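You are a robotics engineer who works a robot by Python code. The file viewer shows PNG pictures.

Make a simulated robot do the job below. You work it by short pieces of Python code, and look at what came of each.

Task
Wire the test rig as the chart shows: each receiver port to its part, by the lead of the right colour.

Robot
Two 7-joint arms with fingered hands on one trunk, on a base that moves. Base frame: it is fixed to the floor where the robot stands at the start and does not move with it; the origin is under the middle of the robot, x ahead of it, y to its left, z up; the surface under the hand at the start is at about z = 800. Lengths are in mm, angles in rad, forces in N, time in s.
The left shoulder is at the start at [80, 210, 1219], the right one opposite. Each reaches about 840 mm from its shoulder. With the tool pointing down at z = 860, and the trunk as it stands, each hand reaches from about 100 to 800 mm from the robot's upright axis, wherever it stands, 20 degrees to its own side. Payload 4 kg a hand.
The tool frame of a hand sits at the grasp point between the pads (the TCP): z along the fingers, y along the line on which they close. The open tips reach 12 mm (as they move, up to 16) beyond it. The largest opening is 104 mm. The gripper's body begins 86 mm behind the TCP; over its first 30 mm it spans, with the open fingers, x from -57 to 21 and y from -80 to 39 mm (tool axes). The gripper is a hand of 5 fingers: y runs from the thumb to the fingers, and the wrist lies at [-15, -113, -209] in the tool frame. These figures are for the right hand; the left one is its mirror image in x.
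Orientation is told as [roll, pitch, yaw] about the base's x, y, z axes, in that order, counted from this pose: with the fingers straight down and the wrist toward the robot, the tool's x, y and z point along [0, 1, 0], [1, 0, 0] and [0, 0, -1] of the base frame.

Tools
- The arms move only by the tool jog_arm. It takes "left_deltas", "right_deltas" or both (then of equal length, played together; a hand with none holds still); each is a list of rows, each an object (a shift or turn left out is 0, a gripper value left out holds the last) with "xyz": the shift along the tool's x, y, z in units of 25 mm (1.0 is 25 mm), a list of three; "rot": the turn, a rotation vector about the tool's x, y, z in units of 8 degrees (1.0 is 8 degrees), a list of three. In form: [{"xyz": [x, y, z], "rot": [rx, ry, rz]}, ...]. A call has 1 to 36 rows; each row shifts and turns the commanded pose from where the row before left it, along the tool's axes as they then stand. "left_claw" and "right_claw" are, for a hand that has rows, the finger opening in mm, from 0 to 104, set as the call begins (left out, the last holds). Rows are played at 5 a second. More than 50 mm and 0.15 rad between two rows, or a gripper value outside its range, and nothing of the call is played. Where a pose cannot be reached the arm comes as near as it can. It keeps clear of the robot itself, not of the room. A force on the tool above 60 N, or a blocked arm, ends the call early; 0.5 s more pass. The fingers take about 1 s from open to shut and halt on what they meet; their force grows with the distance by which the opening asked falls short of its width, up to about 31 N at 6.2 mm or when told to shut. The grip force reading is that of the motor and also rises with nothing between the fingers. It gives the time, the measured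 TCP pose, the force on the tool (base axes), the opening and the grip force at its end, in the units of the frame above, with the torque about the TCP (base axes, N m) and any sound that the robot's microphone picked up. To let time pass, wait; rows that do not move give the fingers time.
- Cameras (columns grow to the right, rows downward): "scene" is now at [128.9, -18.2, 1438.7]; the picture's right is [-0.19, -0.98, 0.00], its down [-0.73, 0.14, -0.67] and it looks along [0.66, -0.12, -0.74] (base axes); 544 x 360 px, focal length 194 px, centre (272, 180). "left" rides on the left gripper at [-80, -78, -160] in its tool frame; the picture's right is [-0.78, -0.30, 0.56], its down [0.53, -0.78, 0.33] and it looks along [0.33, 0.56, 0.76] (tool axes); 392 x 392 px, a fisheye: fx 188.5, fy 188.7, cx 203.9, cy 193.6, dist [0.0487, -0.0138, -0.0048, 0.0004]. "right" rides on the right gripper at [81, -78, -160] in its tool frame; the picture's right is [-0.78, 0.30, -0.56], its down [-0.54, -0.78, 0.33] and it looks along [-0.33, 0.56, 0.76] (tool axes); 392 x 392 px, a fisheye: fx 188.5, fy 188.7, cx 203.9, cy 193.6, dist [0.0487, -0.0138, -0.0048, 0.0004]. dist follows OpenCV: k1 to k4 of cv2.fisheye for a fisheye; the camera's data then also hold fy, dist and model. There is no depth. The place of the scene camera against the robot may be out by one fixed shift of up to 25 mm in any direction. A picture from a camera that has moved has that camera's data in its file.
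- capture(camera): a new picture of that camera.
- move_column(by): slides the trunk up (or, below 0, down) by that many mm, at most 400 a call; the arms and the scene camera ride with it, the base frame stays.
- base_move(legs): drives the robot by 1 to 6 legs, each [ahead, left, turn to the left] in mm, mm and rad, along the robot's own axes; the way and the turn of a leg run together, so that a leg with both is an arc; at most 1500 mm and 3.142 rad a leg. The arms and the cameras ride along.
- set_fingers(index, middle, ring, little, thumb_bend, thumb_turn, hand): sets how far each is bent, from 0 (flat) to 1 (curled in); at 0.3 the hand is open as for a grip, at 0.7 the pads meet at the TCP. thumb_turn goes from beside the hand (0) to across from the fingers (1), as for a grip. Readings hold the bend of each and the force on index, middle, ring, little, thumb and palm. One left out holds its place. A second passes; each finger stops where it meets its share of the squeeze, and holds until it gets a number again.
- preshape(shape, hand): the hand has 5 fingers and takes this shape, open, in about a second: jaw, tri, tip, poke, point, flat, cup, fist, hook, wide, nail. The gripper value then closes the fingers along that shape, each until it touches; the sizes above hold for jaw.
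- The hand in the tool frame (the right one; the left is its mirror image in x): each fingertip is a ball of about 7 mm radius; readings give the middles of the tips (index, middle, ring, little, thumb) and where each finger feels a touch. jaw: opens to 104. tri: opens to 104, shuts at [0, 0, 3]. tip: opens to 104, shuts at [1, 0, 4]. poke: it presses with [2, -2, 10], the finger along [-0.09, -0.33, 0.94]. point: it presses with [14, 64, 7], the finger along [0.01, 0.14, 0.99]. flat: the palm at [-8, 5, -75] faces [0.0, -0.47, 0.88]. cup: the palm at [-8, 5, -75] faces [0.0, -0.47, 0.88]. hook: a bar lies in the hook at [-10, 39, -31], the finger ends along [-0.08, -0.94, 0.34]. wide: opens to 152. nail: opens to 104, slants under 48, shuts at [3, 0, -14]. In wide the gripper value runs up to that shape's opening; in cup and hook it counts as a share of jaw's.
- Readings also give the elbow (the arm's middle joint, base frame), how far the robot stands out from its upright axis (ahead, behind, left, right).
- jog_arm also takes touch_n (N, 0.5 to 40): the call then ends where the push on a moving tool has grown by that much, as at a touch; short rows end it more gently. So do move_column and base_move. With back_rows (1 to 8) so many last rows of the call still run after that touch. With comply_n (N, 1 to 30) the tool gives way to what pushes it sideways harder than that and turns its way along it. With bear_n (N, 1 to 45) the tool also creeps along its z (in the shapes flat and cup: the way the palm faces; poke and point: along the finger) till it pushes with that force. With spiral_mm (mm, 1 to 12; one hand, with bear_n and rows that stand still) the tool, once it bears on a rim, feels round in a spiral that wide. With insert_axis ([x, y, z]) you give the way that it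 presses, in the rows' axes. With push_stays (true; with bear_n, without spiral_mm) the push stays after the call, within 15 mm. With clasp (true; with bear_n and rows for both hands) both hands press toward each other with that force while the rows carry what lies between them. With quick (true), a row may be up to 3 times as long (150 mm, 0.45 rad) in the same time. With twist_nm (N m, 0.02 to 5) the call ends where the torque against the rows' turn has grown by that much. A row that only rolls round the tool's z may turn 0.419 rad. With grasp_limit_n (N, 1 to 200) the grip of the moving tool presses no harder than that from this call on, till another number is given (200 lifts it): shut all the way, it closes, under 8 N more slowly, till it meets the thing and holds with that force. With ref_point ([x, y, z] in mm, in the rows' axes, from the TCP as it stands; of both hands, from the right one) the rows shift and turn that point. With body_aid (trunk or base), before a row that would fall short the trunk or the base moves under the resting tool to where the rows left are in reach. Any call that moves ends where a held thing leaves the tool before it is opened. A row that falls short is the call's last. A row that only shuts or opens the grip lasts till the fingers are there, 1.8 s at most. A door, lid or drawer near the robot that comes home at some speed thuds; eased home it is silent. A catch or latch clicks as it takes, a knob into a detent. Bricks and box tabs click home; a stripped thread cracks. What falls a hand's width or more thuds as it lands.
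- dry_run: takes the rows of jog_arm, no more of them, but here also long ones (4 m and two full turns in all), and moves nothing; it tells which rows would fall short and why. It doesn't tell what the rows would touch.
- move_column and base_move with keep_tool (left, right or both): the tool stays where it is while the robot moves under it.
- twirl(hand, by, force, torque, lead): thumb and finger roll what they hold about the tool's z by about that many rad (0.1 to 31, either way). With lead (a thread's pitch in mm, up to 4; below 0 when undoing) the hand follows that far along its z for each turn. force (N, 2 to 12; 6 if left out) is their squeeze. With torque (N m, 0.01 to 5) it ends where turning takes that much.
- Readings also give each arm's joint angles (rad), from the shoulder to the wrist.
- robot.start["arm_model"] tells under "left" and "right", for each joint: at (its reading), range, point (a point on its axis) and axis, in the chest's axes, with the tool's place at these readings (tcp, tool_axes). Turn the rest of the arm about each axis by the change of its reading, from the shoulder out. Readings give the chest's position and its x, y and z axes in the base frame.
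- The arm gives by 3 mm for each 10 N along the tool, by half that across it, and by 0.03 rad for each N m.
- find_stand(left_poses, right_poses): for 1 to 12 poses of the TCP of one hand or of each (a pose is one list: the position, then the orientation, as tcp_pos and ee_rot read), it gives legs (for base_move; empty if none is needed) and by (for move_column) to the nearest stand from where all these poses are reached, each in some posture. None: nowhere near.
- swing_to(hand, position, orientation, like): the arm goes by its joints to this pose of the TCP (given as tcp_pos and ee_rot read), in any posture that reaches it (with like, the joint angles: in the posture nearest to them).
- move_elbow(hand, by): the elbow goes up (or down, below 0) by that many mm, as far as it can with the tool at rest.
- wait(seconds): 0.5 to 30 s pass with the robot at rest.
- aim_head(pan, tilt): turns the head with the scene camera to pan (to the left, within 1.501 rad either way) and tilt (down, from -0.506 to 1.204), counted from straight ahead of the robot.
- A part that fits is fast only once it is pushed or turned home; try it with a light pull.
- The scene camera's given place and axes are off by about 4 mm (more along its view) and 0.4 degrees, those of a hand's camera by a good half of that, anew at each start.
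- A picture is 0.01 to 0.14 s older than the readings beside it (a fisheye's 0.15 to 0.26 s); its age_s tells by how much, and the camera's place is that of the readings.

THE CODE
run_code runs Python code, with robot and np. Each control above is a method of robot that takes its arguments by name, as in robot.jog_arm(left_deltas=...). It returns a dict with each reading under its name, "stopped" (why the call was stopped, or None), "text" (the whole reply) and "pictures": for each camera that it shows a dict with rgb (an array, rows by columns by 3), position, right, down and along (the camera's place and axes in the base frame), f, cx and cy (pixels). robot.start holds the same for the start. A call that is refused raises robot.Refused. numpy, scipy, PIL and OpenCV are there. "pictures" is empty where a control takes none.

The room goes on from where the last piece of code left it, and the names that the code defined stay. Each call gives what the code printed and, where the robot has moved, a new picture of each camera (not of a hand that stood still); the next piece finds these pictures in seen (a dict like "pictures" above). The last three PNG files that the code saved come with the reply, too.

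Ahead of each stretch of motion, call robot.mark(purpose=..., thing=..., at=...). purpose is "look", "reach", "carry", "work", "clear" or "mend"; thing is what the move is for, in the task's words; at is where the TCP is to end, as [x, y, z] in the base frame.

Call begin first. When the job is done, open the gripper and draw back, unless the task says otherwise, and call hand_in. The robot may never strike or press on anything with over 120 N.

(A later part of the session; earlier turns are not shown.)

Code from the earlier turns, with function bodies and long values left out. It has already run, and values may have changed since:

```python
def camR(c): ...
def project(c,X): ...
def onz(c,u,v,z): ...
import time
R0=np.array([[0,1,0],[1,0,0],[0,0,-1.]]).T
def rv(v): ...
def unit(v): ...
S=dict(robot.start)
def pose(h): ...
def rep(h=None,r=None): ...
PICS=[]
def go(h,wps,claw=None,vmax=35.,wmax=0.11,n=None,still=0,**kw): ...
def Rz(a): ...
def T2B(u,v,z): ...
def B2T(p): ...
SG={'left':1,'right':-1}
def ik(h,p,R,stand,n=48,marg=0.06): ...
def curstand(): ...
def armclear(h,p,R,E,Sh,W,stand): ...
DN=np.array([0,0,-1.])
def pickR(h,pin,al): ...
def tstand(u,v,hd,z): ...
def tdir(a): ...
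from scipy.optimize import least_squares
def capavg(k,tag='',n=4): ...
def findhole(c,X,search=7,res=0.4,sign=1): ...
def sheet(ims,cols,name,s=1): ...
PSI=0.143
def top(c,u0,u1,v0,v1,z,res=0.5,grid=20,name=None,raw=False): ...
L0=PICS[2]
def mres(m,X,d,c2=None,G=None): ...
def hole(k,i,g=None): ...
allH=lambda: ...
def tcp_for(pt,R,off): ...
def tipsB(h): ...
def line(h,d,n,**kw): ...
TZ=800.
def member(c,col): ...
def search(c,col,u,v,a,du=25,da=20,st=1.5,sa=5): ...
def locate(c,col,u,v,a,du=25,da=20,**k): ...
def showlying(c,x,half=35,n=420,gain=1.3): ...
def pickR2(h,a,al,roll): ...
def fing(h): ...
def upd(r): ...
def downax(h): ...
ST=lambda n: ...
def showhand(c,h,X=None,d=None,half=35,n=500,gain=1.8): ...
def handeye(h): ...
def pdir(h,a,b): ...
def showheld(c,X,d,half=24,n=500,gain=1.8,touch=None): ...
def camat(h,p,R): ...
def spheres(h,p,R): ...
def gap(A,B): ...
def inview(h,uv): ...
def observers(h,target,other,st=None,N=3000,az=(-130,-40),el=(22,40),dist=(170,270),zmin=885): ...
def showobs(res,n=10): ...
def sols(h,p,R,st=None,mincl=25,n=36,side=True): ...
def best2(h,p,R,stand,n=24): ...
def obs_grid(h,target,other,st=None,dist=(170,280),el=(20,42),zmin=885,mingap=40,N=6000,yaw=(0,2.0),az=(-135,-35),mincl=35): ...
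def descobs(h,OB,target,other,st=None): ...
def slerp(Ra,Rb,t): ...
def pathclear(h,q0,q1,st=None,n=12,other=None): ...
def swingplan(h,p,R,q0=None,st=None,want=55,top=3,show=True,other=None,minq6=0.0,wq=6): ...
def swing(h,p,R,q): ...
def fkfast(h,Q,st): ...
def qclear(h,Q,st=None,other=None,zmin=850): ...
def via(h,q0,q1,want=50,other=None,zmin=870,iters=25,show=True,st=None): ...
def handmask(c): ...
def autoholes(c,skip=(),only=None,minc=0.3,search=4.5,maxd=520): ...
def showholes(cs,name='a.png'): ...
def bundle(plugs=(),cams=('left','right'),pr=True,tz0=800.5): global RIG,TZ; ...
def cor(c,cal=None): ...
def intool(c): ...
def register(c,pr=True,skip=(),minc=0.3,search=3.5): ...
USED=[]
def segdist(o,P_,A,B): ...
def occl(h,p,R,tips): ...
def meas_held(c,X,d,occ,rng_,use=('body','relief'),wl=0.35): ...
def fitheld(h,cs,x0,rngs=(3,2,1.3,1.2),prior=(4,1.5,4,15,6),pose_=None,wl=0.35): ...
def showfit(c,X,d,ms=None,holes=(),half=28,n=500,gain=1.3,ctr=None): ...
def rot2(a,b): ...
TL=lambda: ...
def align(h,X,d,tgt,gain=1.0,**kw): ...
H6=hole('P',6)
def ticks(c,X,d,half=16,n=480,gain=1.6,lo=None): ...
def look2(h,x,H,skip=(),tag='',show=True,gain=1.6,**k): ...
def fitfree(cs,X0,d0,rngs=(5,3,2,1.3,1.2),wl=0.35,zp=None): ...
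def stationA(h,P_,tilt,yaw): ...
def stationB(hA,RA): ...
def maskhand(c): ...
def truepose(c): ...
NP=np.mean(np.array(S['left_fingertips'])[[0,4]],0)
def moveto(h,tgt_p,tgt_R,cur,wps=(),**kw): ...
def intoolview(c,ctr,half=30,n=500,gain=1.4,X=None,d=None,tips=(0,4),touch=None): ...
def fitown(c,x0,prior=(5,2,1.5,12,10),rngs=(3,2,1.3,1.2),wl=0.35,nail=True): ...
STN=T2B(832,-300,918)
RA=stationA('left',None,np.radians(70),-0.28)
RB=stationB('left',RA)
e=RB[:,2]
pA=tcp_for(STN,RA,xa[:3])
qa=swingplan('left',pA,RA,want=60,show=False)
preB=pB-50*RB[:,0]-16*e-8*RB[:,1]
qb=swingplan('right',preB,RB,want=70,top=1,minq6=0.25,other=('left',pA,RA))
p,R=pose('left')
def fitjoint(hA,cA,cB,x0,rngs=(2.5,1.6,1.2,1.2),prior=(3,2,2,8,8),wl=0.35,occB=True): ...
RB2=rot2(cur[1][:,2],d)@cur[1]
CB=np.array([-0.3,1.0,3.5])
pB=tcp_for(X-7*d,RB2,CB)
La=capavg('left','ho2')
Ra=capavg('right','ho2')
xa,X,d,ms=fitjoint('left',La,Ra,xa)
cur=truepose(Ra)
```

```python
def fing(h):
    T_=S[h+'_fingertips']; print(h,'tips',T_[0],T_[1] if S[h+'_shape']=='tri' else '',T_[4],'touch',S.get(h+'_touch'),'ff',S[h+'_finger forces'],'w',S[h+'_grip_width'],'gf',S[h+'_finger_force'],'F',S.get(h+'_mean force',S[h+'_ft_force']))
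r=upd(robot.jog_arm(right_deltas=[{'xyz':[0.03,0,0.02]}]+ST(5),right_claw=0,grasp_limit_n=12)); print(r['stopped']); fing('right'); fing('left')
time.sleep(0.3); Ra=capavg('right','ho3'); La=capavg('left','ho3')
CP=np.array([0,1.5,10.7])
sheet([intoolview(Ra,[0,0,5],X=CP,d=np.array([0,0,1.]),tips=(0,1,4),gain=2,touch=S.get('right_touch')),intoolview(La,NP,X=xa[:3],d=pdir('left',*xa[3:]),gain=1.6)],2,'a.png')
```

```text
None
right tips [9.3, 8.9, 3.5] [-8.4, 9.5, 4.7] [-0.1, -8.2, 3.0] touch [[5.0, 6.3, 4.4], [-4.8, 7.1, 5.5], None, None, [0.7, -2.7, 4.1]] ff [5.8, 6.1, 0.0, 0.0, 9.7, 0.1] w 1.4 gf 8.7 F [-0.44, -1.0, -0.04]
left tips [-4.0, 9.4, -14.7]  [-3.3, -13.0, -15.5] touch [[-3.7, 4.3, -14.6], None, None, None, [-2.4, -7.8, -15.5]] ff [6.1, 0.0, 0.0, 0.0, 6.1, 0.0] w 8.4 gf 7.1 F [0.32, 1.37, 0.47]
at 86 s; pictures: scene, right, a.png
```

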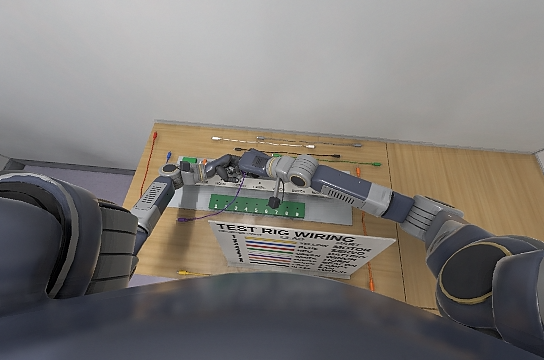

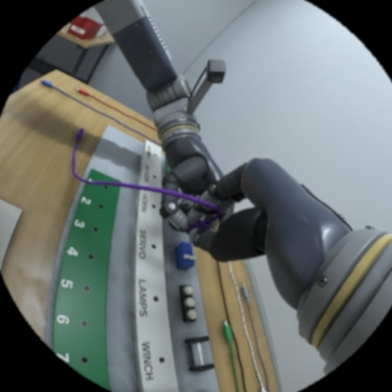

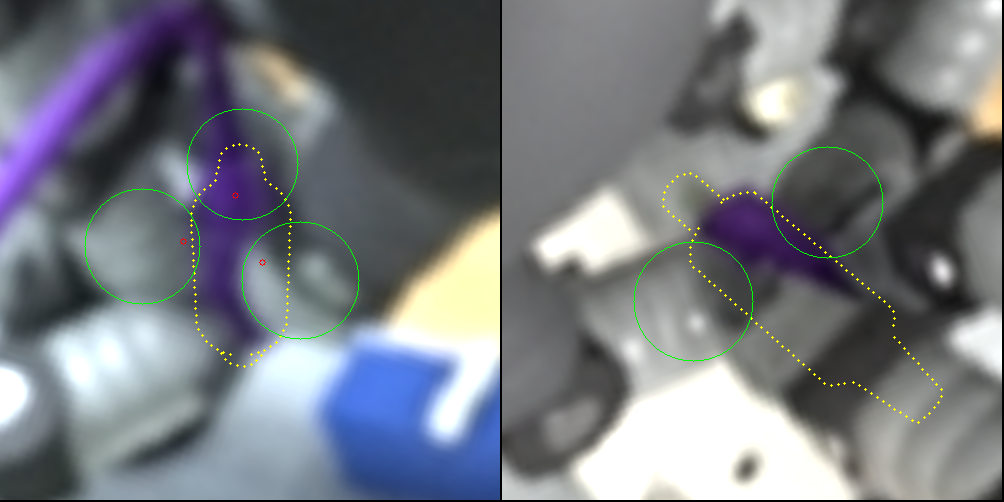

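```python
robot.mark(purpose='clear',thing='the purple plug',at=list(pose('left')[0]-60*pose('left')[1][:,2]))
upd(robot.jog_arm(left_deltas=ST(2),left_claw=26)); fing('right')
p,R=pose('left'); go('left',[(p+R@[10,0,-25],R),(p+R@[14,-8,-60],R)],vmax=20); rep('left'); fing('right')
time.sleep(0.3); Ra=capavg('right','ho4'); La=capavg('left','ho4'); register(La); register(Ra)
def cdir(a,b): return unit([np.tan(np.radians(a)),np.tan(np.radians(b)),1])
def fitchuck(cB,cO,x0,rngs=(3,2,1.3,1.2),prior=(1.,1.,4,6,6),wl=0.35,use=('body','relief')):
    p,R=truepose(cB); tb=cB['tips']
    occ=[(p+R@a,p+R@b,r_) for a,b,r_ in [(tb[0],tb[0]+[0,16,-14],7.5),(tb[1],tb[1]+[0,16,-14],7.5),(tb[0]+[0,16,-14],tb[0]+[0,32,-40],9.5),(tb[1]+[0,16,-14],tb[1]+[0,32,-40],9.5),(tb[4],tb[4]+[0,-14,-14],8.5),(tb[4]+[0,-14,-18],tb[4]+[0,-35,-50],11)]]
    x=np.array(x0,float); x0=x.copy(); f=lambda x:(p+R@x[:3],R@cdir(x[3],x[4]))
    for rg in rngs:
        ms=[meas_held(c_,*f(x),occ,rg,wl=wl,use=use) for c_ in(cB,cO) if c_ is not None]
        sol=least_squares(lambda x:np.r_[np.concatenate([mres(m,*f(x))/0.5 for m in ms]),(x-x0)/prior],x,loss='soft_l1',f_scale=0.8); x=sol.x
    X,d=f(x); print('chuck',x,'sd',np.sqrt(np.diag(np.linalg.inv(sol.jac.T@sol.jac))).round(1),'rms %.2f'%(np.sqrt(np.mean(sol.fun**2))*.5),'tip in tool',x[:3]+TL()*cdir(*x[3:])); return x,X,d,ms
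xc,X,d,ms=fitchuck(Ra,La,[0.1,3,10.7,0,0])
sheet([showfit(c_,X,d,ms,n=560,half=30,gain=1.6,ctr=X+2*d) for c_ in(La,Ra)],2,'a.png')
```

```text
right tips [9.3, 8.9, 3.5] [-8.4, 9.5, 4.7] [-0.1, -8.2, 3.0] touch [[4.2, 5.6, 4.0], [-4.6, 6.1, 5.4], None, None, [-0.2, -2.9, 3.3]] ff [6.2, 6.1, 0.0, 0.1, 9.2, 0.1] w 1.4 gf 8.5 F [0.03, -0.17, -0.25]
left p [ 867.2 -128.   910.4] rpy [-1.222, 0.0, -0.14] F [0.0, 0.5, -0.3] T [0.02, 0.01, 0.0] w 25.9 gf 0.1 ff [0.0, 0.1, 0.1, 0.0, 0.1, 0.0] elb [519.4, 9.8, 1097.5] q [1.66, 0.613, -1.794, 1.119, 2.103, -1.265, -0.656]
stopped None clock 89.7 chest [532.7, -374.6, 1339.7] base [532.1, -372.0, 0.145]
TEXT: ["left joints allow a turn about the tool's z of: [0.873, -2.967]"]
right tips [9.3, 8.9, 3.5] [-9.8, 8.5, 3.7] [0.8, -8.4, 3.3] touch [[5.4, 6.1, 4.0], [-6.3, 5.6, 4.7], None, None, [0.0, -2.4, 2.9]] ff [7.3, 5.4, 0.1, 0.1, 11.1, 0.0] w 1.7 gf 11.2 F [0.6, -0.8, 0.0]
left holes ['S3', 'S6', 'P1', 'P2', 'P3', 'P4', 'P5', 'P6'] err [0.17 0.17 0.11 0.1  0.13 0.15 0.14 0.1 ] shift [-0.9 -0.2 -0.4] [-0.9  0.9  0.3]
right holes ['S2', 'S3', 'S4', 'S5', 'S6', 'P1', 'P2', 'P3', 'P4', 'P7'] err [0.18 0.17 0.15 0.08 0.12 0.37 0.04 0.12 0.21 0.19] shift [-1.6 -0.1  1.6] [1.6 1.4 0.3]
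chuck [-0.76  2.12 10.08  0.79  0.04] sd [0.2 0.2 0.2 1.6 1.6] rms 0.25 tip in tool [-0.48  2.14 30.08]
at 90 s; pictures: scene, left, a.png
```

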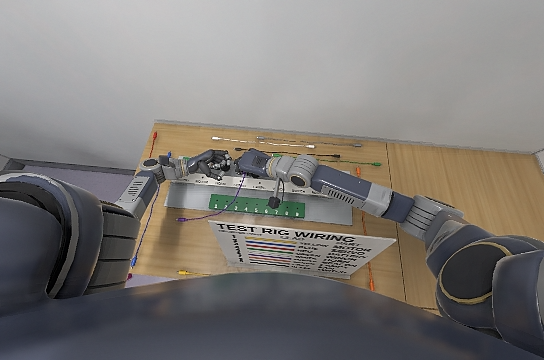

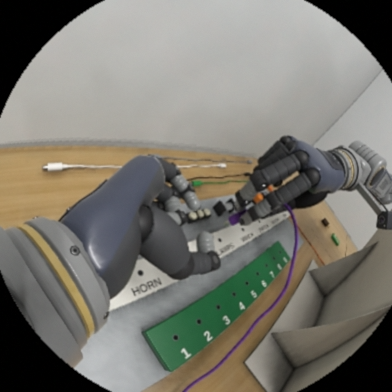

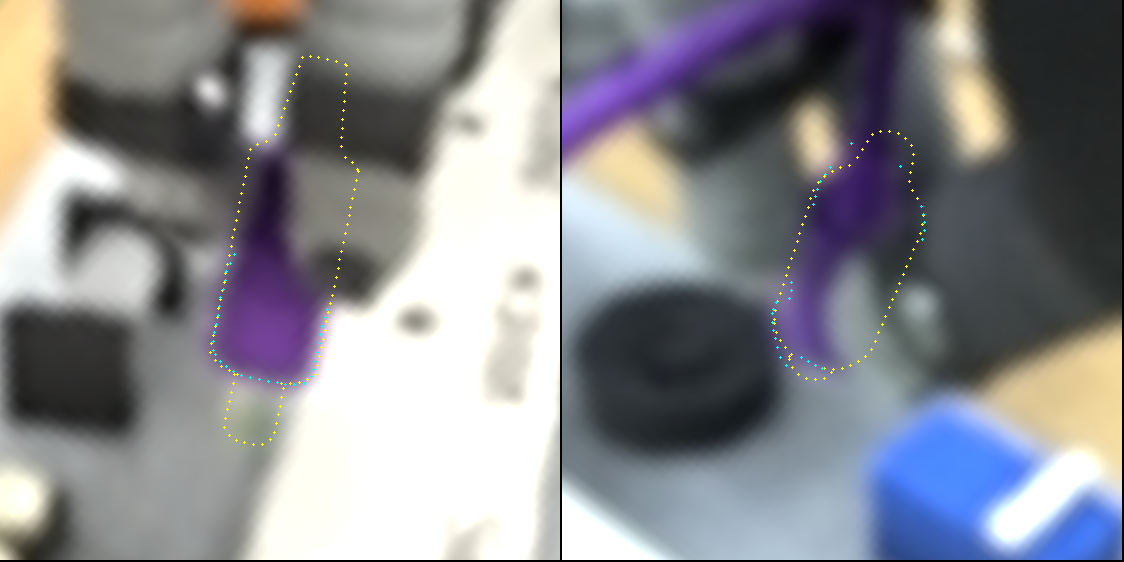

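```python
def upR(phi): return Rz(PSI+np.radians(phi))@R0
tipc=xc[:3]+TL()*cdir(*xc[3:])
for phi in(90,105,120):
    Rv=upR(phi); pv=tcp_for(H6+[0,0,14],Rv,tipc); print('phi',phi)
    qv=swingplan('right',pv,Rv,want=70,top=2,minq6=0.25,other=('left',*pose('left')))
```

```text
phi 90
q [ 0.46  1.01 -2.18  1.7   0.86 -0.5   0.01] E [ 779. -784. 1189.] cl [27. 35. 42. 50. 57. 55. 52. 49. 47. 45. 43. 41.]
q [ 0.41  1.07 -2.22  1.7   0.83 -0.45  0.12] E [ 794. -775. 1206.] cl [28. 37. 46. 54. 57. 53. 50. 48. 45. 44. 42. 41.]
tcp path [[813.0, -309.0, 920.0], [796.0, -318.0, 910.0], [781.0, -332.0, 900.0], [768.0, -349.0, 889.0], [757.0, -369.0, 879.0], [748.0, -392.0, 869.0]] low [908. 903. 899. 895. 890. 885. 881. 876. 872. 867. 863. 859.] gap [29. 30. 34. 40. 44. 49. 56. 65. 74. 84. 91. 99.]
phi 105
q [ 0.27  1.21 -2.27  1.61  1.46 -0.33 -0.52] E [ 825. -744. 1246.] cl [31. 42. 53. 62. 60. 58. 57. 57. 58. 60. 62. 65.]
q [ 0.22  1.27 -2.32  1.61  1.52 -0.26 -0.5 ] E [ 834. -730. 1264.] cl [32. 44. 57. 59. 56. 55. 54. 54. 56. 58. 61. 65.]
tcp path [[805.0, -305.0, 918.0], [783.0, -313.0, 907.0], [765.0, -328.0, 895.0], [753.0, -346.0, 884.0], [748.0, -368.0, 875.0], [749.0, -392.0, 869.0]] low [907. 901. 896. 891. 885. 880. 875. 871. 867. 864. 861. 859.] gap [26. 27. 33. 43. 51. 59. 63. 66. 72. 78. 85. 92.]
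phi 120
q [ 0.12  1.33 -2.34  1.51  2.21 -0.36 -1.29] E [ 844. -703. 1280.] cl [33. 46. 60. 61. 61. 62. 64. 67. 72. 78. 85. 92.]
q [ 0.17  1.27 -2.28  1.51  2.04 -0.42 -1.19] E [ 838. -717. 1264.] cl [32. 44. 57. 65. 65. 66. 68. 71. 75. 80. 86. 92.]
tcp path [[793.0, -305.0, 911.0], [763.0, -317.0, 895.0], [743.0, -335.0, 881.0], [734.0, -355.0, 872.0], [737.0, -375.0, 868.0], [750.0, -392.0, 869.0]] low [903. 894. 887. 879. 873. 867. 863. 860. 858. 857. 857. 859.] gap [24. 30. 45. 54. 55. 60. 66. 73. 78. 83. 87. 89.]
at 90 s; pictures: none, as the robot has not moved
```

```python
Rv=upR(102); pv=tcp_for(H6+[0,0,10],Rv,tipc)
qv=swingplan('right',pv,Rv,want=70,top=1,minq6=0.25,other=('left',*pose('left')))
robot.mark(purpose='carry',thing='the purple lead to receiver port 6',at=list(tcp_for(H6,Rv,tipc)))
swing('right',pv,Rv,qv); rep('right'); fing('right')
time.sleep(0.3); Ra=capavg('right','P6 c1'); La=capavg('left','P6 c1'); register(La); register(Ra)
cur=truepose(Ra); print('by own camera: tip - hole',B2T(cur[0]+cur[1]@tipc-H6),'axis',B2T(cur[1][:,2]))
x_,X,d,ms=fitchuck(Ra,La,xc); print('joint: tip - hole',B2T(X+d*TL()-H6),B2T(d))
sheet([showfit(c_,X,d,ms,[H6],n=560,half=32,gain=1.6,ctr=X+10*d) for c_ in(La,Ra)],2,'a.png')
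```

```text
q [ 0.28  1.2  -2.28  1.62  1.32 -0.31 -0.35] E [ 823. -745. 1243.] cl [31. 42. 53. 61. 58. 56. 55. 55. 55. 56. 58. 61.]
tcp path [[806.0, -304.0, 918.0], [783.0, -313.0, 906.0], [766.0, -327.0, 894.0], [754.0, -345.0, 882.0], [748.0, -367.0, 872.0], [749.0, -392.0, 865.0]] low [907. 901. 896. 891. 885. 879. 874. 869. 865. 861. 858. 855.] gap [26. 27. 32. 42. 49. 57. 62. 66. 71. 78. 85. 93.]
right p [ 796.2 -280.9  865. ] rpy [0.001, -0.001, 1.922] F [0.4, 0.0, -0.1] T [0.03, -0.02, 0.0] w 1.1 gf 11.9 ff [9.1, 8.1, 0.1, 0.0, 11.7, 0.0] elb [916.4, -627.6, 1236.4] q [0.283, 1.175, -2.255, 1.609, 1.314, -0.335, -0.365]
stopped None clock 91.3 chest [533.4, -373.5, 1341.1] base [532.1, -372.0, 0.145]
right tips [8.0, 9.4, 4.7] [-10.3, 8.9, 3.7] [0.8, -8.4, 3.3] touch [[5.0, 6.9, 3.5], [-5.5, 6.6, 4.5], None, None, [-0.5, -2.7, 3.5]] ff [9.1, 8.1, 0.1, 0.0, 11.7, 0.0] w 1.1 gf 11.9 F [0.4, 0.0, -0.1]
left holes ['S3', 'S6', 'S7', 'P1', 'P2', 'P3', 'P4', 'P5'] err [0.19 0.08 0.15 0.05 0.17 0.13 0.21 0.01] shift [-0.7 -0.2 -0.3] [-1.   0.9  0.6]
right holes ['S6', 'S7', 'P7', 'P8', 'P9'] err [0.04 0.27 0.14 0.06 0.4 ] shift [-0.4  0.1  1.4] [ 1.7 -0.9  0.2]
by own camera: tip - hole [-0.8   2.9   9.27] axis [-0. -0. -1.]
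chuck [-0.44  1.97 10.88 -3.74 -0.38] sd [0.3 0.3 0.3 1.6 2.2] rms 0.24 tip in tool [-1.75  1.84 30.84]
joint: tip - hole [0.5  2.86 8.51] [ 0.06  0.   -1.  ]
at 92 s; pictures: scene, right, a.png
```

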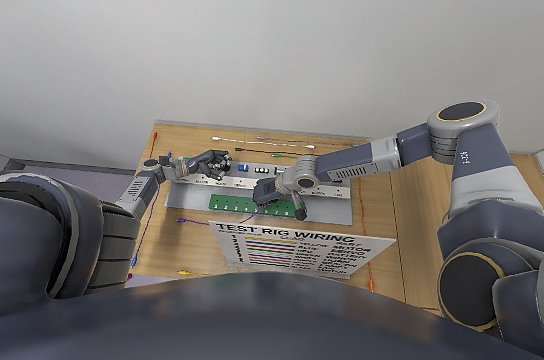

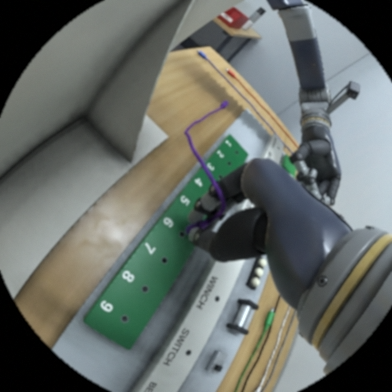

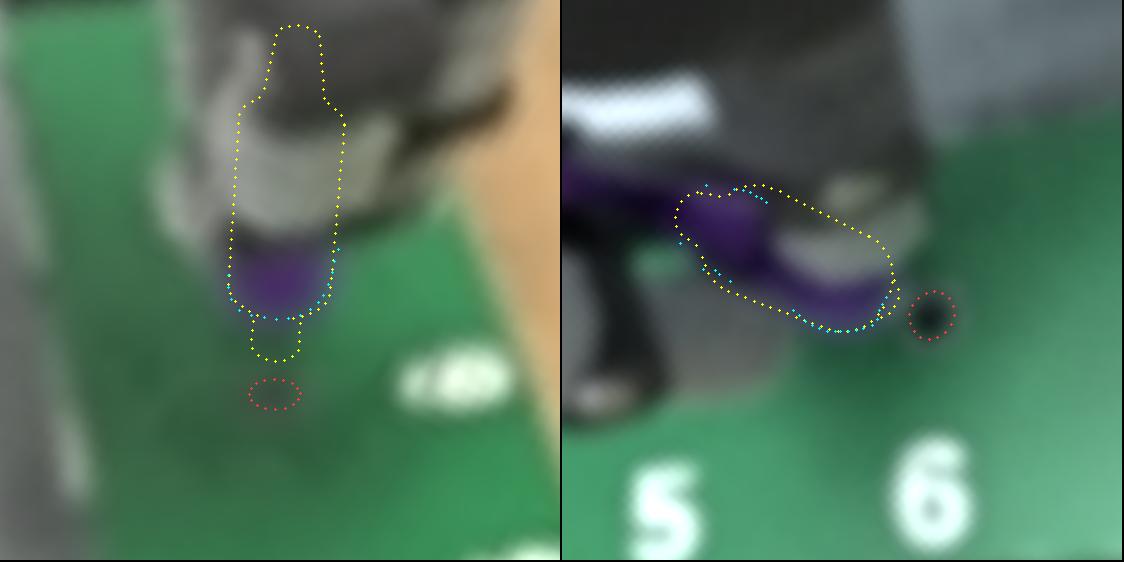

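```python
robot.mark(purpose='work',thing='the purple plug into receiver port 6',at=list(tcp_for(H6-[0,0,8],Rv,tipc)))
line('right',T2B(-0.3,-2.9,-6),2)
r=line('right',[0,0,-12],12,touch_n=4); rep('right'); fing('right')
def look3(hB,H,xc,show=True,skip=()):
    o='right' if hB=='left' else 'left'
    time.sleep(0.3); cB=capavg(hB); cO=capavg(o); register(cB,pr=False,skip=skip); register(cO,pr=False,skip=skip)
    x_,X,d,ms=fitchuck(cB,cO,xc); print('tip - hole',B2T(X+d*TL()-H),'axis',B2T(d),'tcp-hole',B2T(truepose(cB)[0]-H))
    if show: sheet([showfit(c_,X,d,ms,[H],n=480,half=30,gain=1.6,ctr=X+8*d) for c_ in(cO,cB)],2,'a.png')
    return x_,X,d
x_,X,d=look3('right',H6,xc,skip=[('P',6)])
```

```text
right p [ 796.8 -283.5  855.9] rpy [0.003, -0.001, 1.922] F [-0.5, 1.1, -0.6] T [0.04, 0.02, -0.01] w 0.0 gf 11.6 ff [10.3, 8.6, 0.0, 0.0, 11.7, 0.0] elb [914.1, -627.8, 1230.8] q [0.284, 1.152, -2.271, 1.58, 1.333, -0.318, -0.403]
stopped stopped in row 8 (right hand): the force on the tool changed by as much as was asked; the commanded pose now lies on the row's line, as far along as the tool got clock 94.7 chest [533.3, -373.5, 1341.1] base [532.1, -372.0, 0.145]
TEXT: ["right joints allow a turn about the tool's z of: [0.0, 0.0]", "stopped in row 8 (right hand): the force on the tool changed by as much as was asked; the commanded pose now lies on the row's line, as far along as the tool got"]
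right tips [8.3, 7.8, 3.7] [-9.1, 10.3, 3.7] [-1.2, -8.4, 2.6] touch [[5.5, 6.1, 4.0], [-5.5, 7.1, 6.3], None, None, [-1.9, -3.1, 4.1]] ff [10.3, 8.6, 0.0, 0.0, 11.7, 0.0] w 0.0 gf 11.6 F [-0.5, 1.1, -0.6]
chuck [-1.37  2.91 11.62  4.08 -6.39] sd [0.3 0.3 0.4 2.  2.3] rms 0.14 tip in tool [ 0.04  0.69 31.45]
tip - hole [-0.86 -1.7  -3.61] axis [-0.05 -0.12 -0.99] tcp-hole [-0.58 -2.35 27.83]
at 95 s; pictures: scene, right, a.png
```

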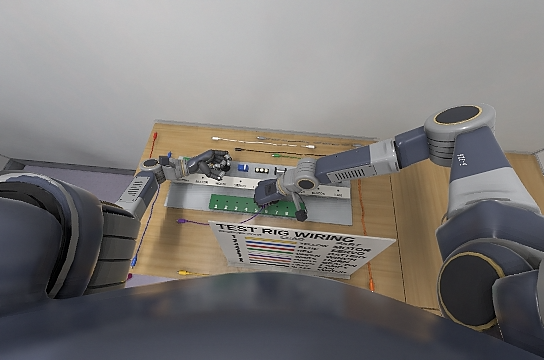

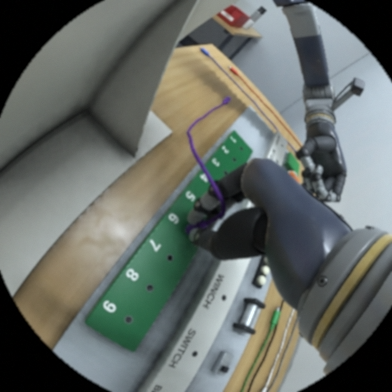

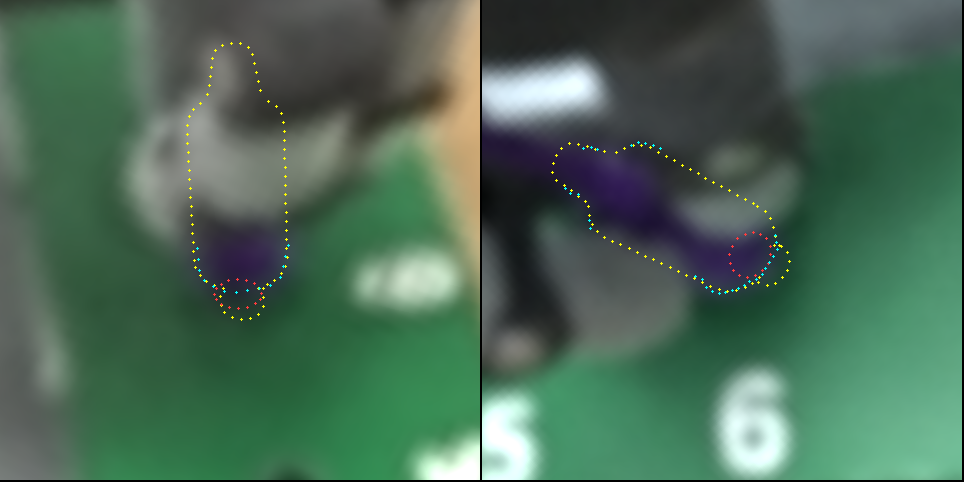

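```python
r=upd(robot.jog_arm(right_deltas=ST(8),bear_n=8)); rep('right'); fing('right')
x_,X,d=look3('right',H6,xc,skip=[('P',6)])
```

```text
right p [ 797.5 -282.9  852. ] rpy [-0.002, -0.005, 1.921] F [0.0, -0.3, 7.1] T [-0.01, -0.01, 0.01] w 1.1 gf 11.5 ff [11.1, 8.8, 0.0, 0.0, 13.8, 0.0] elb [913.8, -627.7, 1228.8] q [0.283, 1.147, -2.274, 1.569, 1.346, -0.309, -0.422]
stopped None clock 99.8 chest [531.3, -374.7, 1340.3] base [532.1, -372.0, 0.145]
TEXT: ["right joints allow a turn about the tool's z of: [0.0, 0.0]"]
right tips [8.3, 7.8, 3.7] [-8.4, 10.0, 2.7] [-1.1, -6.6, 3.7] touch [[4.7, 5.5, 3.9], [-4.7, 6.4, 4.9], None, None, [0.3, -2.3, 4.2]] ff [11.1, 8.8, 0.0, 0.0, 13.8, 0.0] w 1.1 gf 11.5 F [0.08, -0.29, 6.22]
chuck [-0.91  2.23 10.56  2.21 -1.57] sd [0.3 0.3 0.4 1.5 1.9] rms 0.17 tip in tool [-0.14  1.68 30.54]
tip - hole [-0.52  0.2  -5.38] axis [-0.03 -0.03 -1.  ] tcp-hole [-0.3  -1.6  25.15]
at 100 s; pictures: scene, a.png
```

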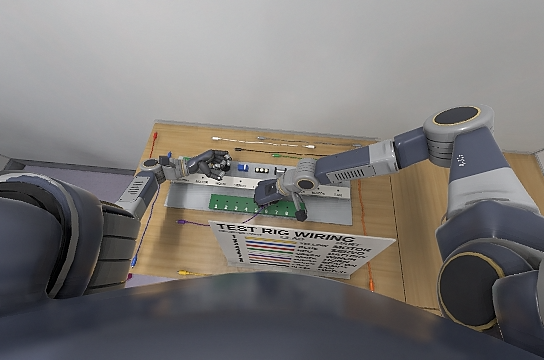

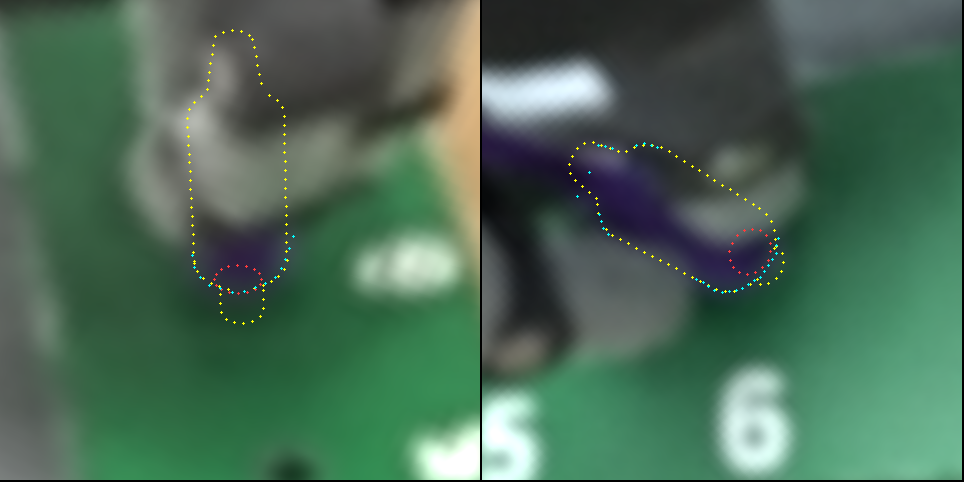

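```python
r=upd(robot.jog_arm(right_deltas=ST(8),bear_n=14)); rep('right'); fing('right')
x_,X,d=look3('right',H6,x_*[0,0,1,0,0]+xc*[1,1,0,1,1],skip=[('P',6)])
```

```text
right p [ 796.7 -282.3  846.5] rpy [-0.002, -0.007, 1.918] F [0.6, -2.0, 14.4] T [0.01, 0.0, -0.01] w 0.4 gf 12.0 ff [9.4, 8.9, 0.0, 0.0, 14.9, 0.0] elb [909.8, -626.2, 1226.1] q [0.279, 1.133, -2.279, 1.552, 1.358, -0.298, -0.442]
stopped None clock 101.9 chest [531.2, -375.0, 1340.3] base [532.1, -372.0, 0.145]
TEXT: ["right joints allow a turn about the tool's z of: [0.0, 0.0]", 'heard: snap']
right tips [8.3, 7.8, 3.7] [-8.6, 8.8, 3.0] [-1.3, -7.9, 2.6] touch [[5.8, 5.0, 4.6], [-6.0, 6.2, 6.2], None, None, [0.5, -3.0, 4.3]] ff [9.4, 8.9, 0.0, 0.0, 14.9, 0.0] w 0.4 gf 12.0 F [0.4, -1.35, 10.61]
chuck [-0.67  1.37  8.99  2.29 -3.08] sd [0.3 0.3 0.3 1.8 2.1] rms 0.19 tip in tool [ 0.12  0.3  28.94]
tip - hole [-0.09 -0.65 -9.39] axis [-0.03 -0.05 -1.  ] tcp-hole [ 0.07 -1.12 19.55]
at 102 s; pictures: scene, right, a.png
```

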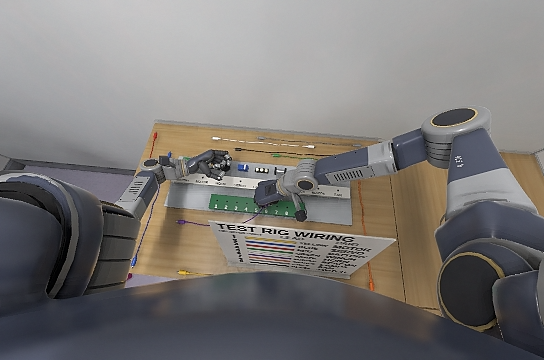

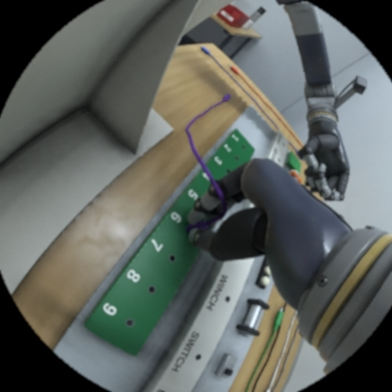

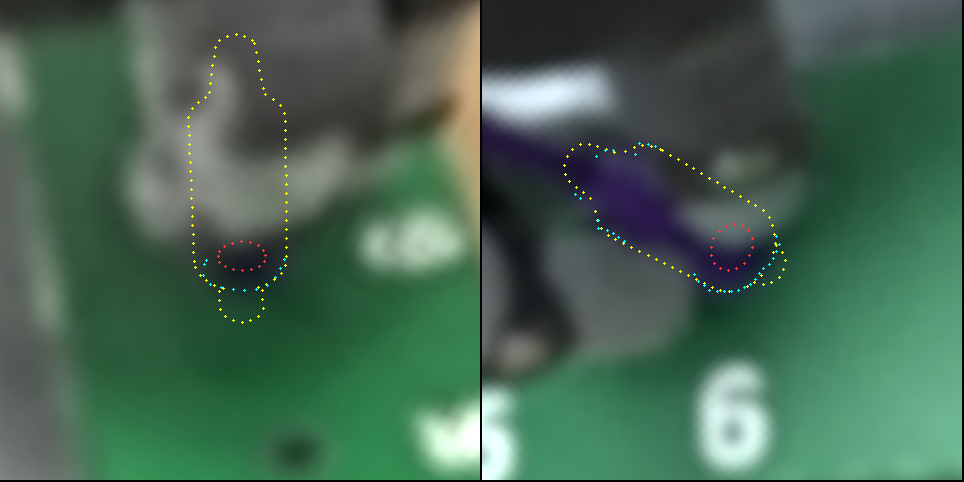

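```python
USED.append(('P',6))
def release(h,up=45,back=35,claw=24):
    p,R=pose(h); robot.mark(purpose='clear',thing='the seated plug',at=list(p+R@[SG[h]*back,0,-up]))
    upd(robot.jog_arm(**{h+'_deltas':[{'xyz':[0,0,-0.1]},{'xyz':[0,0,0]}],h+'_claw':claw}))
    p,R=pose(h); return go(h,[(p+R@[SG[h]*back*0.15,0,-12],R),(p+R@[SG[h]*back,0,-up],R)],vmax=18)
release('right'); rep('right')
time.sleep(0.3); Ra=capavg('right'); La=capavg('left'); register(La); register(Ra)
def regscene(s,pr=False):
    s['pe']=SC0.copy()
    for srch in(9,4):
        c2=cor(s); L_=[]
        for k,X in allH().items():
            if k in USED: continue
            f=findhole(c2,X,srch)
            if f and f[2]>0.25: L_.append((X,f[0]))
        X=np.array([a for a,b in L_]); U=np.array([b for a,b in L_])
        f=lambda e:np.r_[((project(cor(s,e),X)-U)/0.3).ravel(),(e-SC0)/[4,4,4,.004,.004,.004]]
        sol=least_squares(f,s['pe'],loss='cauchy',f_scale=1.5,x_scale=[1,1,1,.002,.002,.002]); s['pe']=sol.x
    if pr: print('scene',sol.x[:3],sol.x[3:]*1e3,np.linalg.norm(sol.fun[:-6].reshape(-1,2),axis=1).round(1)*.3)
s0=[c_ for c_ in PICS if c_['cam']=='scene' and c_['tag']=='stand2'][-1]
SC0=np.r_[camR(s0)@T2B(10,15,0),0,0,0]; U_=USED[:]; USED.clear(); regscene(s0); SC0=s0['pe'].copy(); regscene(s0,True); SC0=s0['pe'].copy(); USED+=U_
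s=capavg('scene'); regscene(s,True)
top(s,540,1120,-880,180,807,0.8,40,'a.png')
sheet([showfit(c_,H6+[0,0,12],DN,None,[H6],n=480,half=40,gain=1.4,ctr=H6+[0,0,20]) for c_ in(La,Ra)],2,'b.png')
for uv in((160+330/4*0+ 0,0),): pass
print('skirting',[B2T(onz(cor(L0),*project(L0,np.array(p_,float)),0)) for p_ in([1035,540,0],[995,880,0])])
```

```text
right p [ 830.3 -272.5  887.4] rpy [0.001, 0.0, 1.924] F [0.1, 0.4, 1.0] T [0.04, 0.02, 0.04] w 25.5 gf 0.1 ff [0.1, 0.0, 0.0, 0.1, 0.1, 0.0] elb [920.9, -631.0, 1252.5] q [0.286, 1.232, -2.178, 1.573, 1.578, -0.403, -0.599]
stopped None clock 105.2 chest [532.9, -375.1, 1341.2] base [532.1, -372.0, 0.145]
TEXT: ["right joints allow a turn about the tool's z of: [0.0, -2.793]"]
left holes ['S3', 'S6', 'S7', 'P1', 'P2', 'P3', 'P4', 'P5'] err [0.19 0.08 0.24 0.15 0.12 0.1  0.18 0.12] shift [-0.8 -0.3 -0.4] [-1.1  0.9  0.5]
right holes ['S7', 'P3', 'P4', 'P8', 'P9'] err [0.09 0.03 0.16 0.14 0.02] shift [-0.9 -1.5  1.8] [0.5 0.3 4.7]
scene [-10.23  -8.99  -2.26] [-0.37 -2.84  0.33] [0.12 0.15 0.12 0.12 0.09 0.09 0.12 0.09 0.06 0.03 0.09 0.12 0.12 0.12 0.09 0.12 0.09 0.18]
scene [-10.84  -9.04  -2.27] [-0.39 -2.25  0.79] [1.74 0.12 1.08 0.12 1.35 0.54 0.06 0.03 0.15 0.06 0.06 0.06 0.03 0.06 0.09 0.  ]
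skirting [array([1090.1 ,  385.04,    0.  ]), array([1099.12,  725.39,    0.  ])]
at 105 s; pictures: scene, right, a.png, b.png
```

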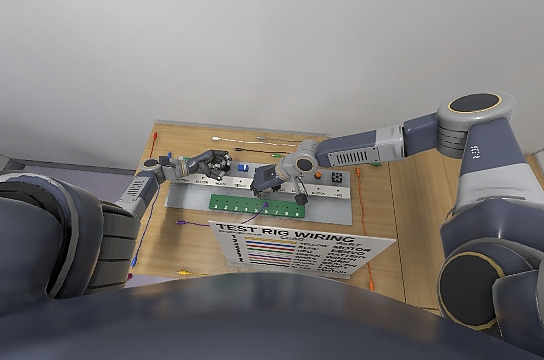

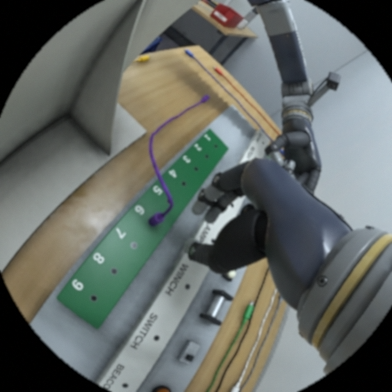

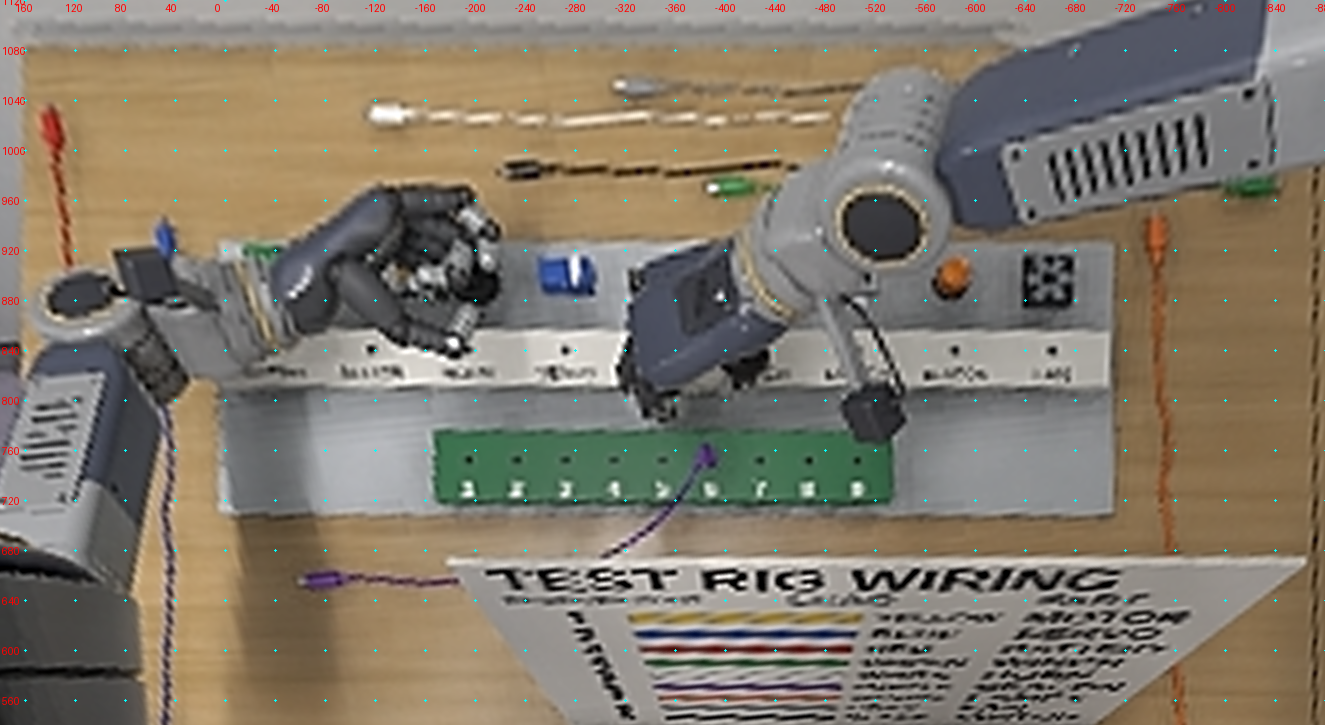

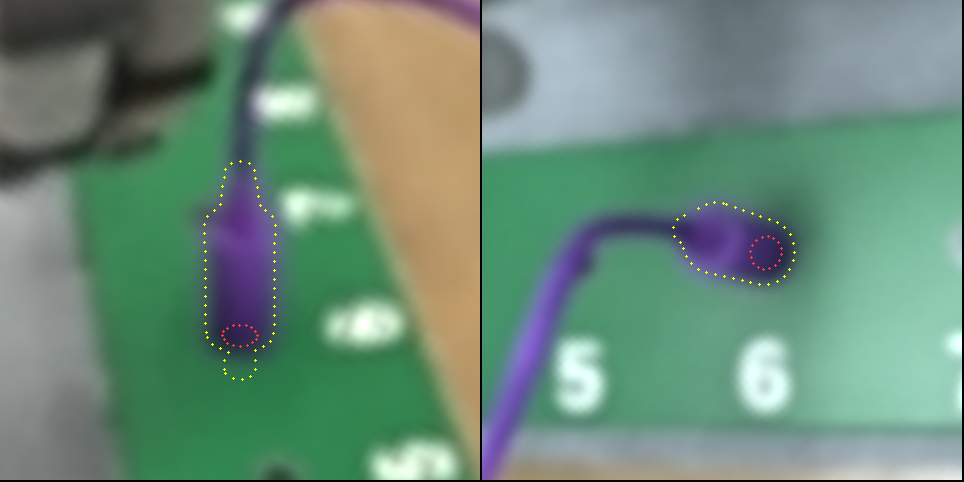

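```python
NPS={'left':np.array([-2.6,-1.5,-14.8]),'right':np.array([2.6,-1.5,-14.8])}
OTH={'left':'right','right':'left'}
def pickpose(h,x,z=None,up=0.,s_=6.5,yaw=0.,pitch=0.):
    R=Rz(np.radians(yaw))@pickR(h,tdir(x[2]),0.0); R=rv(R[:,0]*np.radians(pitch))@R
    g=T2B(x[0],x[1],(TZ if z is None else z)+7.3+up)+s_*tdir(x[2]); return tcp_for(g,R,NPS[h]),R
xs,_=locate(s,'purple',657,-77,90,du=10,da=10)
hp=pickpose('left',xs,up=40)
q=swingplan('left',*hp,want=60)
STN=T2B(835,-330,918)
RA=stationA('left',None,np.radians(70),-0.28); pA=tcp_for(STN,RA,np.array([-9.3,-2,-14.5]))
q2=swingplan('left',pA,RA,q0=q,want=60)
```

```text
purple search [656. -78.  95.] 0.80 fit [656.02 -78.58  94.86] 0.26
q [-0.17 -0.9   0.67  1.79  1.14 -0.57 -0.89] E [ 309. -205. 1168.] cl [ 64.  77.  49.  13. -16. -30. -33. -23.   4.  27.  42.  63.]
q [-0.09 -0.85  0.68  1.79  1.12 -0.65 -0.95] E [ 316. -227. 1155.] cl [ 65.  79.  52.  18.  -8. -25. -30. -20.   5.  21.  32.  50.]
q [ 0.09 -0.75  0.69  1.79  1.07 -0.79 -1.06] E [ 339. -266. 1132.] cl [ 66.  83.  57.  29.   3. -16. -19. -10.   5.   3.  14.  25.]
tcp path [[928.0, -338.0, 976.0], [958.0, -392.0, 1010.0], [941.0, -403.0, 981.0], [869.0, -364.0, 899.0], [754.0, -254.0, 824.0], [658.0, -69.0, 834.0]] low [915. 945. 954. 955. 949. 939. 920. 883. 843. 812. 803. 824.] gap []
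q [-0.97 -0.17  1.21  1.27  1.51 -1.39 -0.53] E [ 504. -197. 1047.] cl [71. 78. 84. 89. 92. 95. 83. 72. 63. 56. 48. 40.]
q [-1.07 -0.23  1.23  1.27  1.59 -1.33 -0.53] E [ 501. -177. 1051.] cl [73. 81. 88. 94. 98. 97. 84. 73. 65. 57. 48. 40.]
q [-1.16 -0.29  1.23  1.27  1.68 -1.26 -0.54] E [ 499. -158. 1055.] cl [ 74.  83.  91.  98. 103.  97.  84.  73.  65.  57.  49.  40.]
tcp path [[700.0, -86.0, 827.0], [742.0, -117.0, 826.0], [780.0, -161.0, 834.0], [810.0, -216.0, 849.0], [829.0, -277.0, 873.0], [835.0, -341.0, 905.0]] low [819. 817. 815. 816. 819. 824. 830. 839. 849. 854. 862. 871.] gap []
at 105 s; pictures: none, as the robot has not moved
```

```python
def sols(h,p,R,st=None,mincl=15,n=24):
    st=st or curstand(); q,E,Sh,W=ik(h,p,R,st,n,0.02)
    if not len(q): print('   none'); return
    cl=armclear(h,p,R,E,Sh,W,st)
    for i in np.lexsort((q[:,2],q[:,5]>0)):
        if cl[i]>mincl and q[i,5]<0: print('   ',q[i],'cl %.0f'%cl[i],'E',B2T(E[i]).round())
sols('left',*hp); print(); sols('left',*pickpose('left',xs,up=40,yaw=-25))
```

```text
[-0.37 -1.03  0.62  1.79  1.13 -0.39 -0.7 ] cl 98 E [ 301. -150. 1200.]
    [-0.17 -0.9   0.67  1.79  1.14 -0.57 -0.89] cl 63 E [ 309. -205. 1168.]
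    [ 0.04 -0.77  0.69  1.79  1.09 -0.76 -1.04] cl 31 E [ 333. -257. 1138.]
    [-0.05  0.71  2.46  1.79  0.01 -1.69 -2.36] cl 49 E [ 760. -256. 1124.]
    [ 0.18  0.84  2.46  1.79 -0.17 -1.67 -2.56] cl 85 E [ 785. -204. 1153.]
    [ 0.39  0.97  2.5   1.79 -0.35 -1.62 -2.76] cl 117 E [ 794. -148. 1184.]

    [ 0.88 -0.26  0.51  1.69  0.76 -1.59 -1.77] cl 23 E [ 501. -312. 1056.]
    [-0.64 -1.11  0.7   1.69  1.69 -0.52 -1.36] cl 141 E [ 324.  -80. 1222.]
    [-0.47 -0.98  0.79  1.69  1.51 -0.72 -1.35] cl 110 E [ 317. -130. 1185.]
    [-0.3  -0.83  0.86  1.69  1.36 -0.91 -1.38] cl 79 E [ 328. -180. 1149.]
    [ 0.09 -0.53  0.9   1.69  1.08 -1.28 -1.54] cl 32 E [ 392. -265. 1089.]
    [-0.12 -0.68  0.9   1.69  1.22 -1.1  -1.45] cl 51 E [ 353. -226. 1117.]
    [-0.05  0.59  2.24  1.69 -0.09 -1.85 -2.5 ] cl 27 E [ 728. -258. 1098.]
    [ 0.15  0.74  2.25  1.69 -0.31 -1.81 -2.7 ] cl 71 E [ 764. -218. 1128.]
    [ 0.32  0.89  2.31  1.69 -0.52 -1.73 -2.88] cl 109 E [ 786. -171. 1162.]
at 105 s; pictures: none, as the robot has not moved
```

```python
def best3(h,p,R,stand,n=30):
    q,E,Sh,W=ik(h,p,R,stand,n,0.08)
    if not len(q): return -999
    ok=(q[:,2]>-2.45)&(q[:,2]<1.0)&(q[:,5]<-0.15)&(q[:,1]>0.1)
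    if not ok.any(): return -998
    return armclear(h,p,R,E[ok],Sh,W,stand).max()
def stationposes(hA,P_,tilt=70,yaw=-0.28):
    RA=stationA(hA,None,np.radians(tilt),yaw*SG[hA]); RB=stationB(hA,RA); e=RB[:,2]
    return (tcp_for(P_,RA,NPS[hA]-[SG[hA]*6.5,0,0]),RA),(tcp_for(P_-7*e,RB,np.array([0,1,3.5])),RB)
TIPC=np.array([0,2,30.])
tasks={}
for nm,x_ in dict(purN=(656,-78,92),whiL=(1029,-131,90),blaL=(984,-240,90),greyL=(1051,-330,90),grnL=(971,-404,90)).items(): tasks[nm]=('left',[pickpose('left',x_)])
for nm,x_ in dict(whiR=(1029,-551,-90),blaR=(993,-660,-90),greyR=(1054,-750,-90),grnR=(971,-820,-90),oraF=(932,-745,0)).items(): tasks[nm]=('right',[pickpose('right',x_)])
for hA in SG:
    A_,B_=stationposes(hA,T2B(850,-330 if hA=='left' else -520,930)); tasks['A'+hA[0]]=(hA,[A_]); tasks['B'+OTH[hA][0]]=(OTH[hA],[B_])
for h in SG:
    for k,i in(('P',4),('P',9),('S',3),('S',6),('S',9)):
        tasks['%s%s%d'%(h[0],k,i)]=(h,[(tcp_for(hole(k,i),upR(-SG[h]*f),TIPC),upR(-SG[h]*f)) for f in((60,90,120) if k=='P' else (30,60,90))])
print(' '*22,' '.join('%5s'%k for k in tasks))
for st in [(474,-444,0,1340),(450,-430,0.2,1340),(420,-430,0.2,1340),(420,-430,0.1,1340),(400,-430,0,1340),(420,-430,0.2,1390),(420,-470,0.3,1360),(390,-430,0.1,1380)]:
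    o=[max(best3(h,p,R,tstand(*st)) for p,R in L_) for h,L_ in tasks.values()]
    print('%-22s'%str(st),' '.join('%5s'%('%d'%x if x>-900 else '-') for x in o))
```

```text
purN  whiL  blaL greyL  grnL  whiR  blaR greyR  grnR  oraF    Al    Br    Ar    Bl   lP4   lP9   lS3   lS6   lS9   rP4   rP9   rS3   rS6   rS9
(474, -444, 0, 1340)       -    79    79    80    79    79    79    91    93    77    50   132    55   132   140   139   140   140   112   130   129   102   140   152
(450, -430, 0.2, 1340)     -    79    79    80    79    79    79    91    93    77    50   132    54   104   140   123   140   140    84   139   125   130   140   145
(420, -430, 0.2, 1340)     -    79    79     -    79    79    79    91    93    77    50   132    50   121   135   116   140   134    80   138   117   129   140   149
(420, -430, 0.1, 1340)     -    79    79    80    79    79    79    91    93     -    50   132    55   105   138   122   140   139    93   136   121   116   140   144
(400, -430, 0, 1340)       -    79    79    80    79    79    79    87    93     -    50    71    55    98   138   125   140   140   101   122   104    99   135   140
(420, -430, 0.2, 1390)     -     -    79     -    79    79    79    91    93     -    50   132    40   121   133   105   140   123    62   136   119   115   140   139
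(420, -470, 0.3, 1360)   143     -    79     -    76    79    79    91    93    77    50   132    55   112   124   106   140   110    77   139   129   125   140   152
(390, -430, 0.1, 1380)     -     -    79     -    79    79    79     -    93     -    50    89    55   121   132   106   140   123    74   126   113    99   131   134
at 105 s; pictures: none, as the robot has not moved
```

```python
def sols(h,p,R,st=None,mincl=15,n=24,marg=0.02):
    st=st or curstand(); q,E,Sh,W=ik(h,p,R,st,n,marg)
    if not len(q): print('   none'); return
    cl=armclear(h,p,R,E,Sh,W,st)
    for i in np.lexsort((q[:,2],q[:,5]>0)):
        if cl[i]>mincl and q[i,5]<0 and q[i,1]>0 and q[i,2]<1.2: print('   ',q[i],'cl %.0f'%cl[i],'E',B2T(E[i]).round())
for st in [(474,-444,0,1340),(420,-430,0.2,1340),(380,-400,0,1340),(400,-330,0,1340)]:
    print(st); sols('left',*pickpose('left',xs),tstand(*st),marg=-0.3)
for a_ in(-15,-25):
    Rq=pickR('left',tdir(92),np.radians(a_)); print('lean',a_); sols('left',pickpose('left',xs)[0],Rq,marg=-0.1)
```

```text
(474, -444, 0, 1340)
    [ 2.14  1.22 -2.84  1.65 -1.23 -0.27  2.2 ] cl 143 E [ 393.    5. 1254.]
(420, -430, 0.2, 1340)
    [ 1.3   1.23 -2.86  1.65 -0.71 -0.6   2.25] cl 143 E [ 470.   80. 1256.]
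    [ 1.5   1.16 -2.76  1.65 -0.64 -0.48  1.96] cl 143 E [ 413.   71. 1238.]
    [ 1.69  1.08 -2.66  1.65 -0.45 -0.38  1.56] cl 143 E [ 361.   48. 1215.]
    [ 1.89  0.99 -2.58  1.65 -0.12 -0.32  1.01] cl 143 E [ 319.   12. 1188.]
    [ 2.09  0.88 -2.53  1.65  0.28 -0.34  0.41] cl 143 E [ 289.  -34. 1161.]
(380, -400, 0, 1340)
    [ 1.56  1.18 -2.84  1.68 -0.67 -0.62  2.12] cl 143 E [ 457.   95. 1243.]
    [ 1.76  1.11 -2.75  1.68 -0.59 -0.5   1.82] cl 143 E [ 400.   81. 1224.]
    [ 1.96  1.03 -2.67  1.68 -0.41 -0.41  1.43] cl 143 E [ 349.   53. 1201.]
(400, -330, 0, 1340)
    [ 1.98  0.94 -2.84  1.78 -0.57 -0.62  1.53] cl 143 E [ 372.  110. 1179.]
lean -15
lean -25
at 105 s; pictures: none, as the robot has not moved
```

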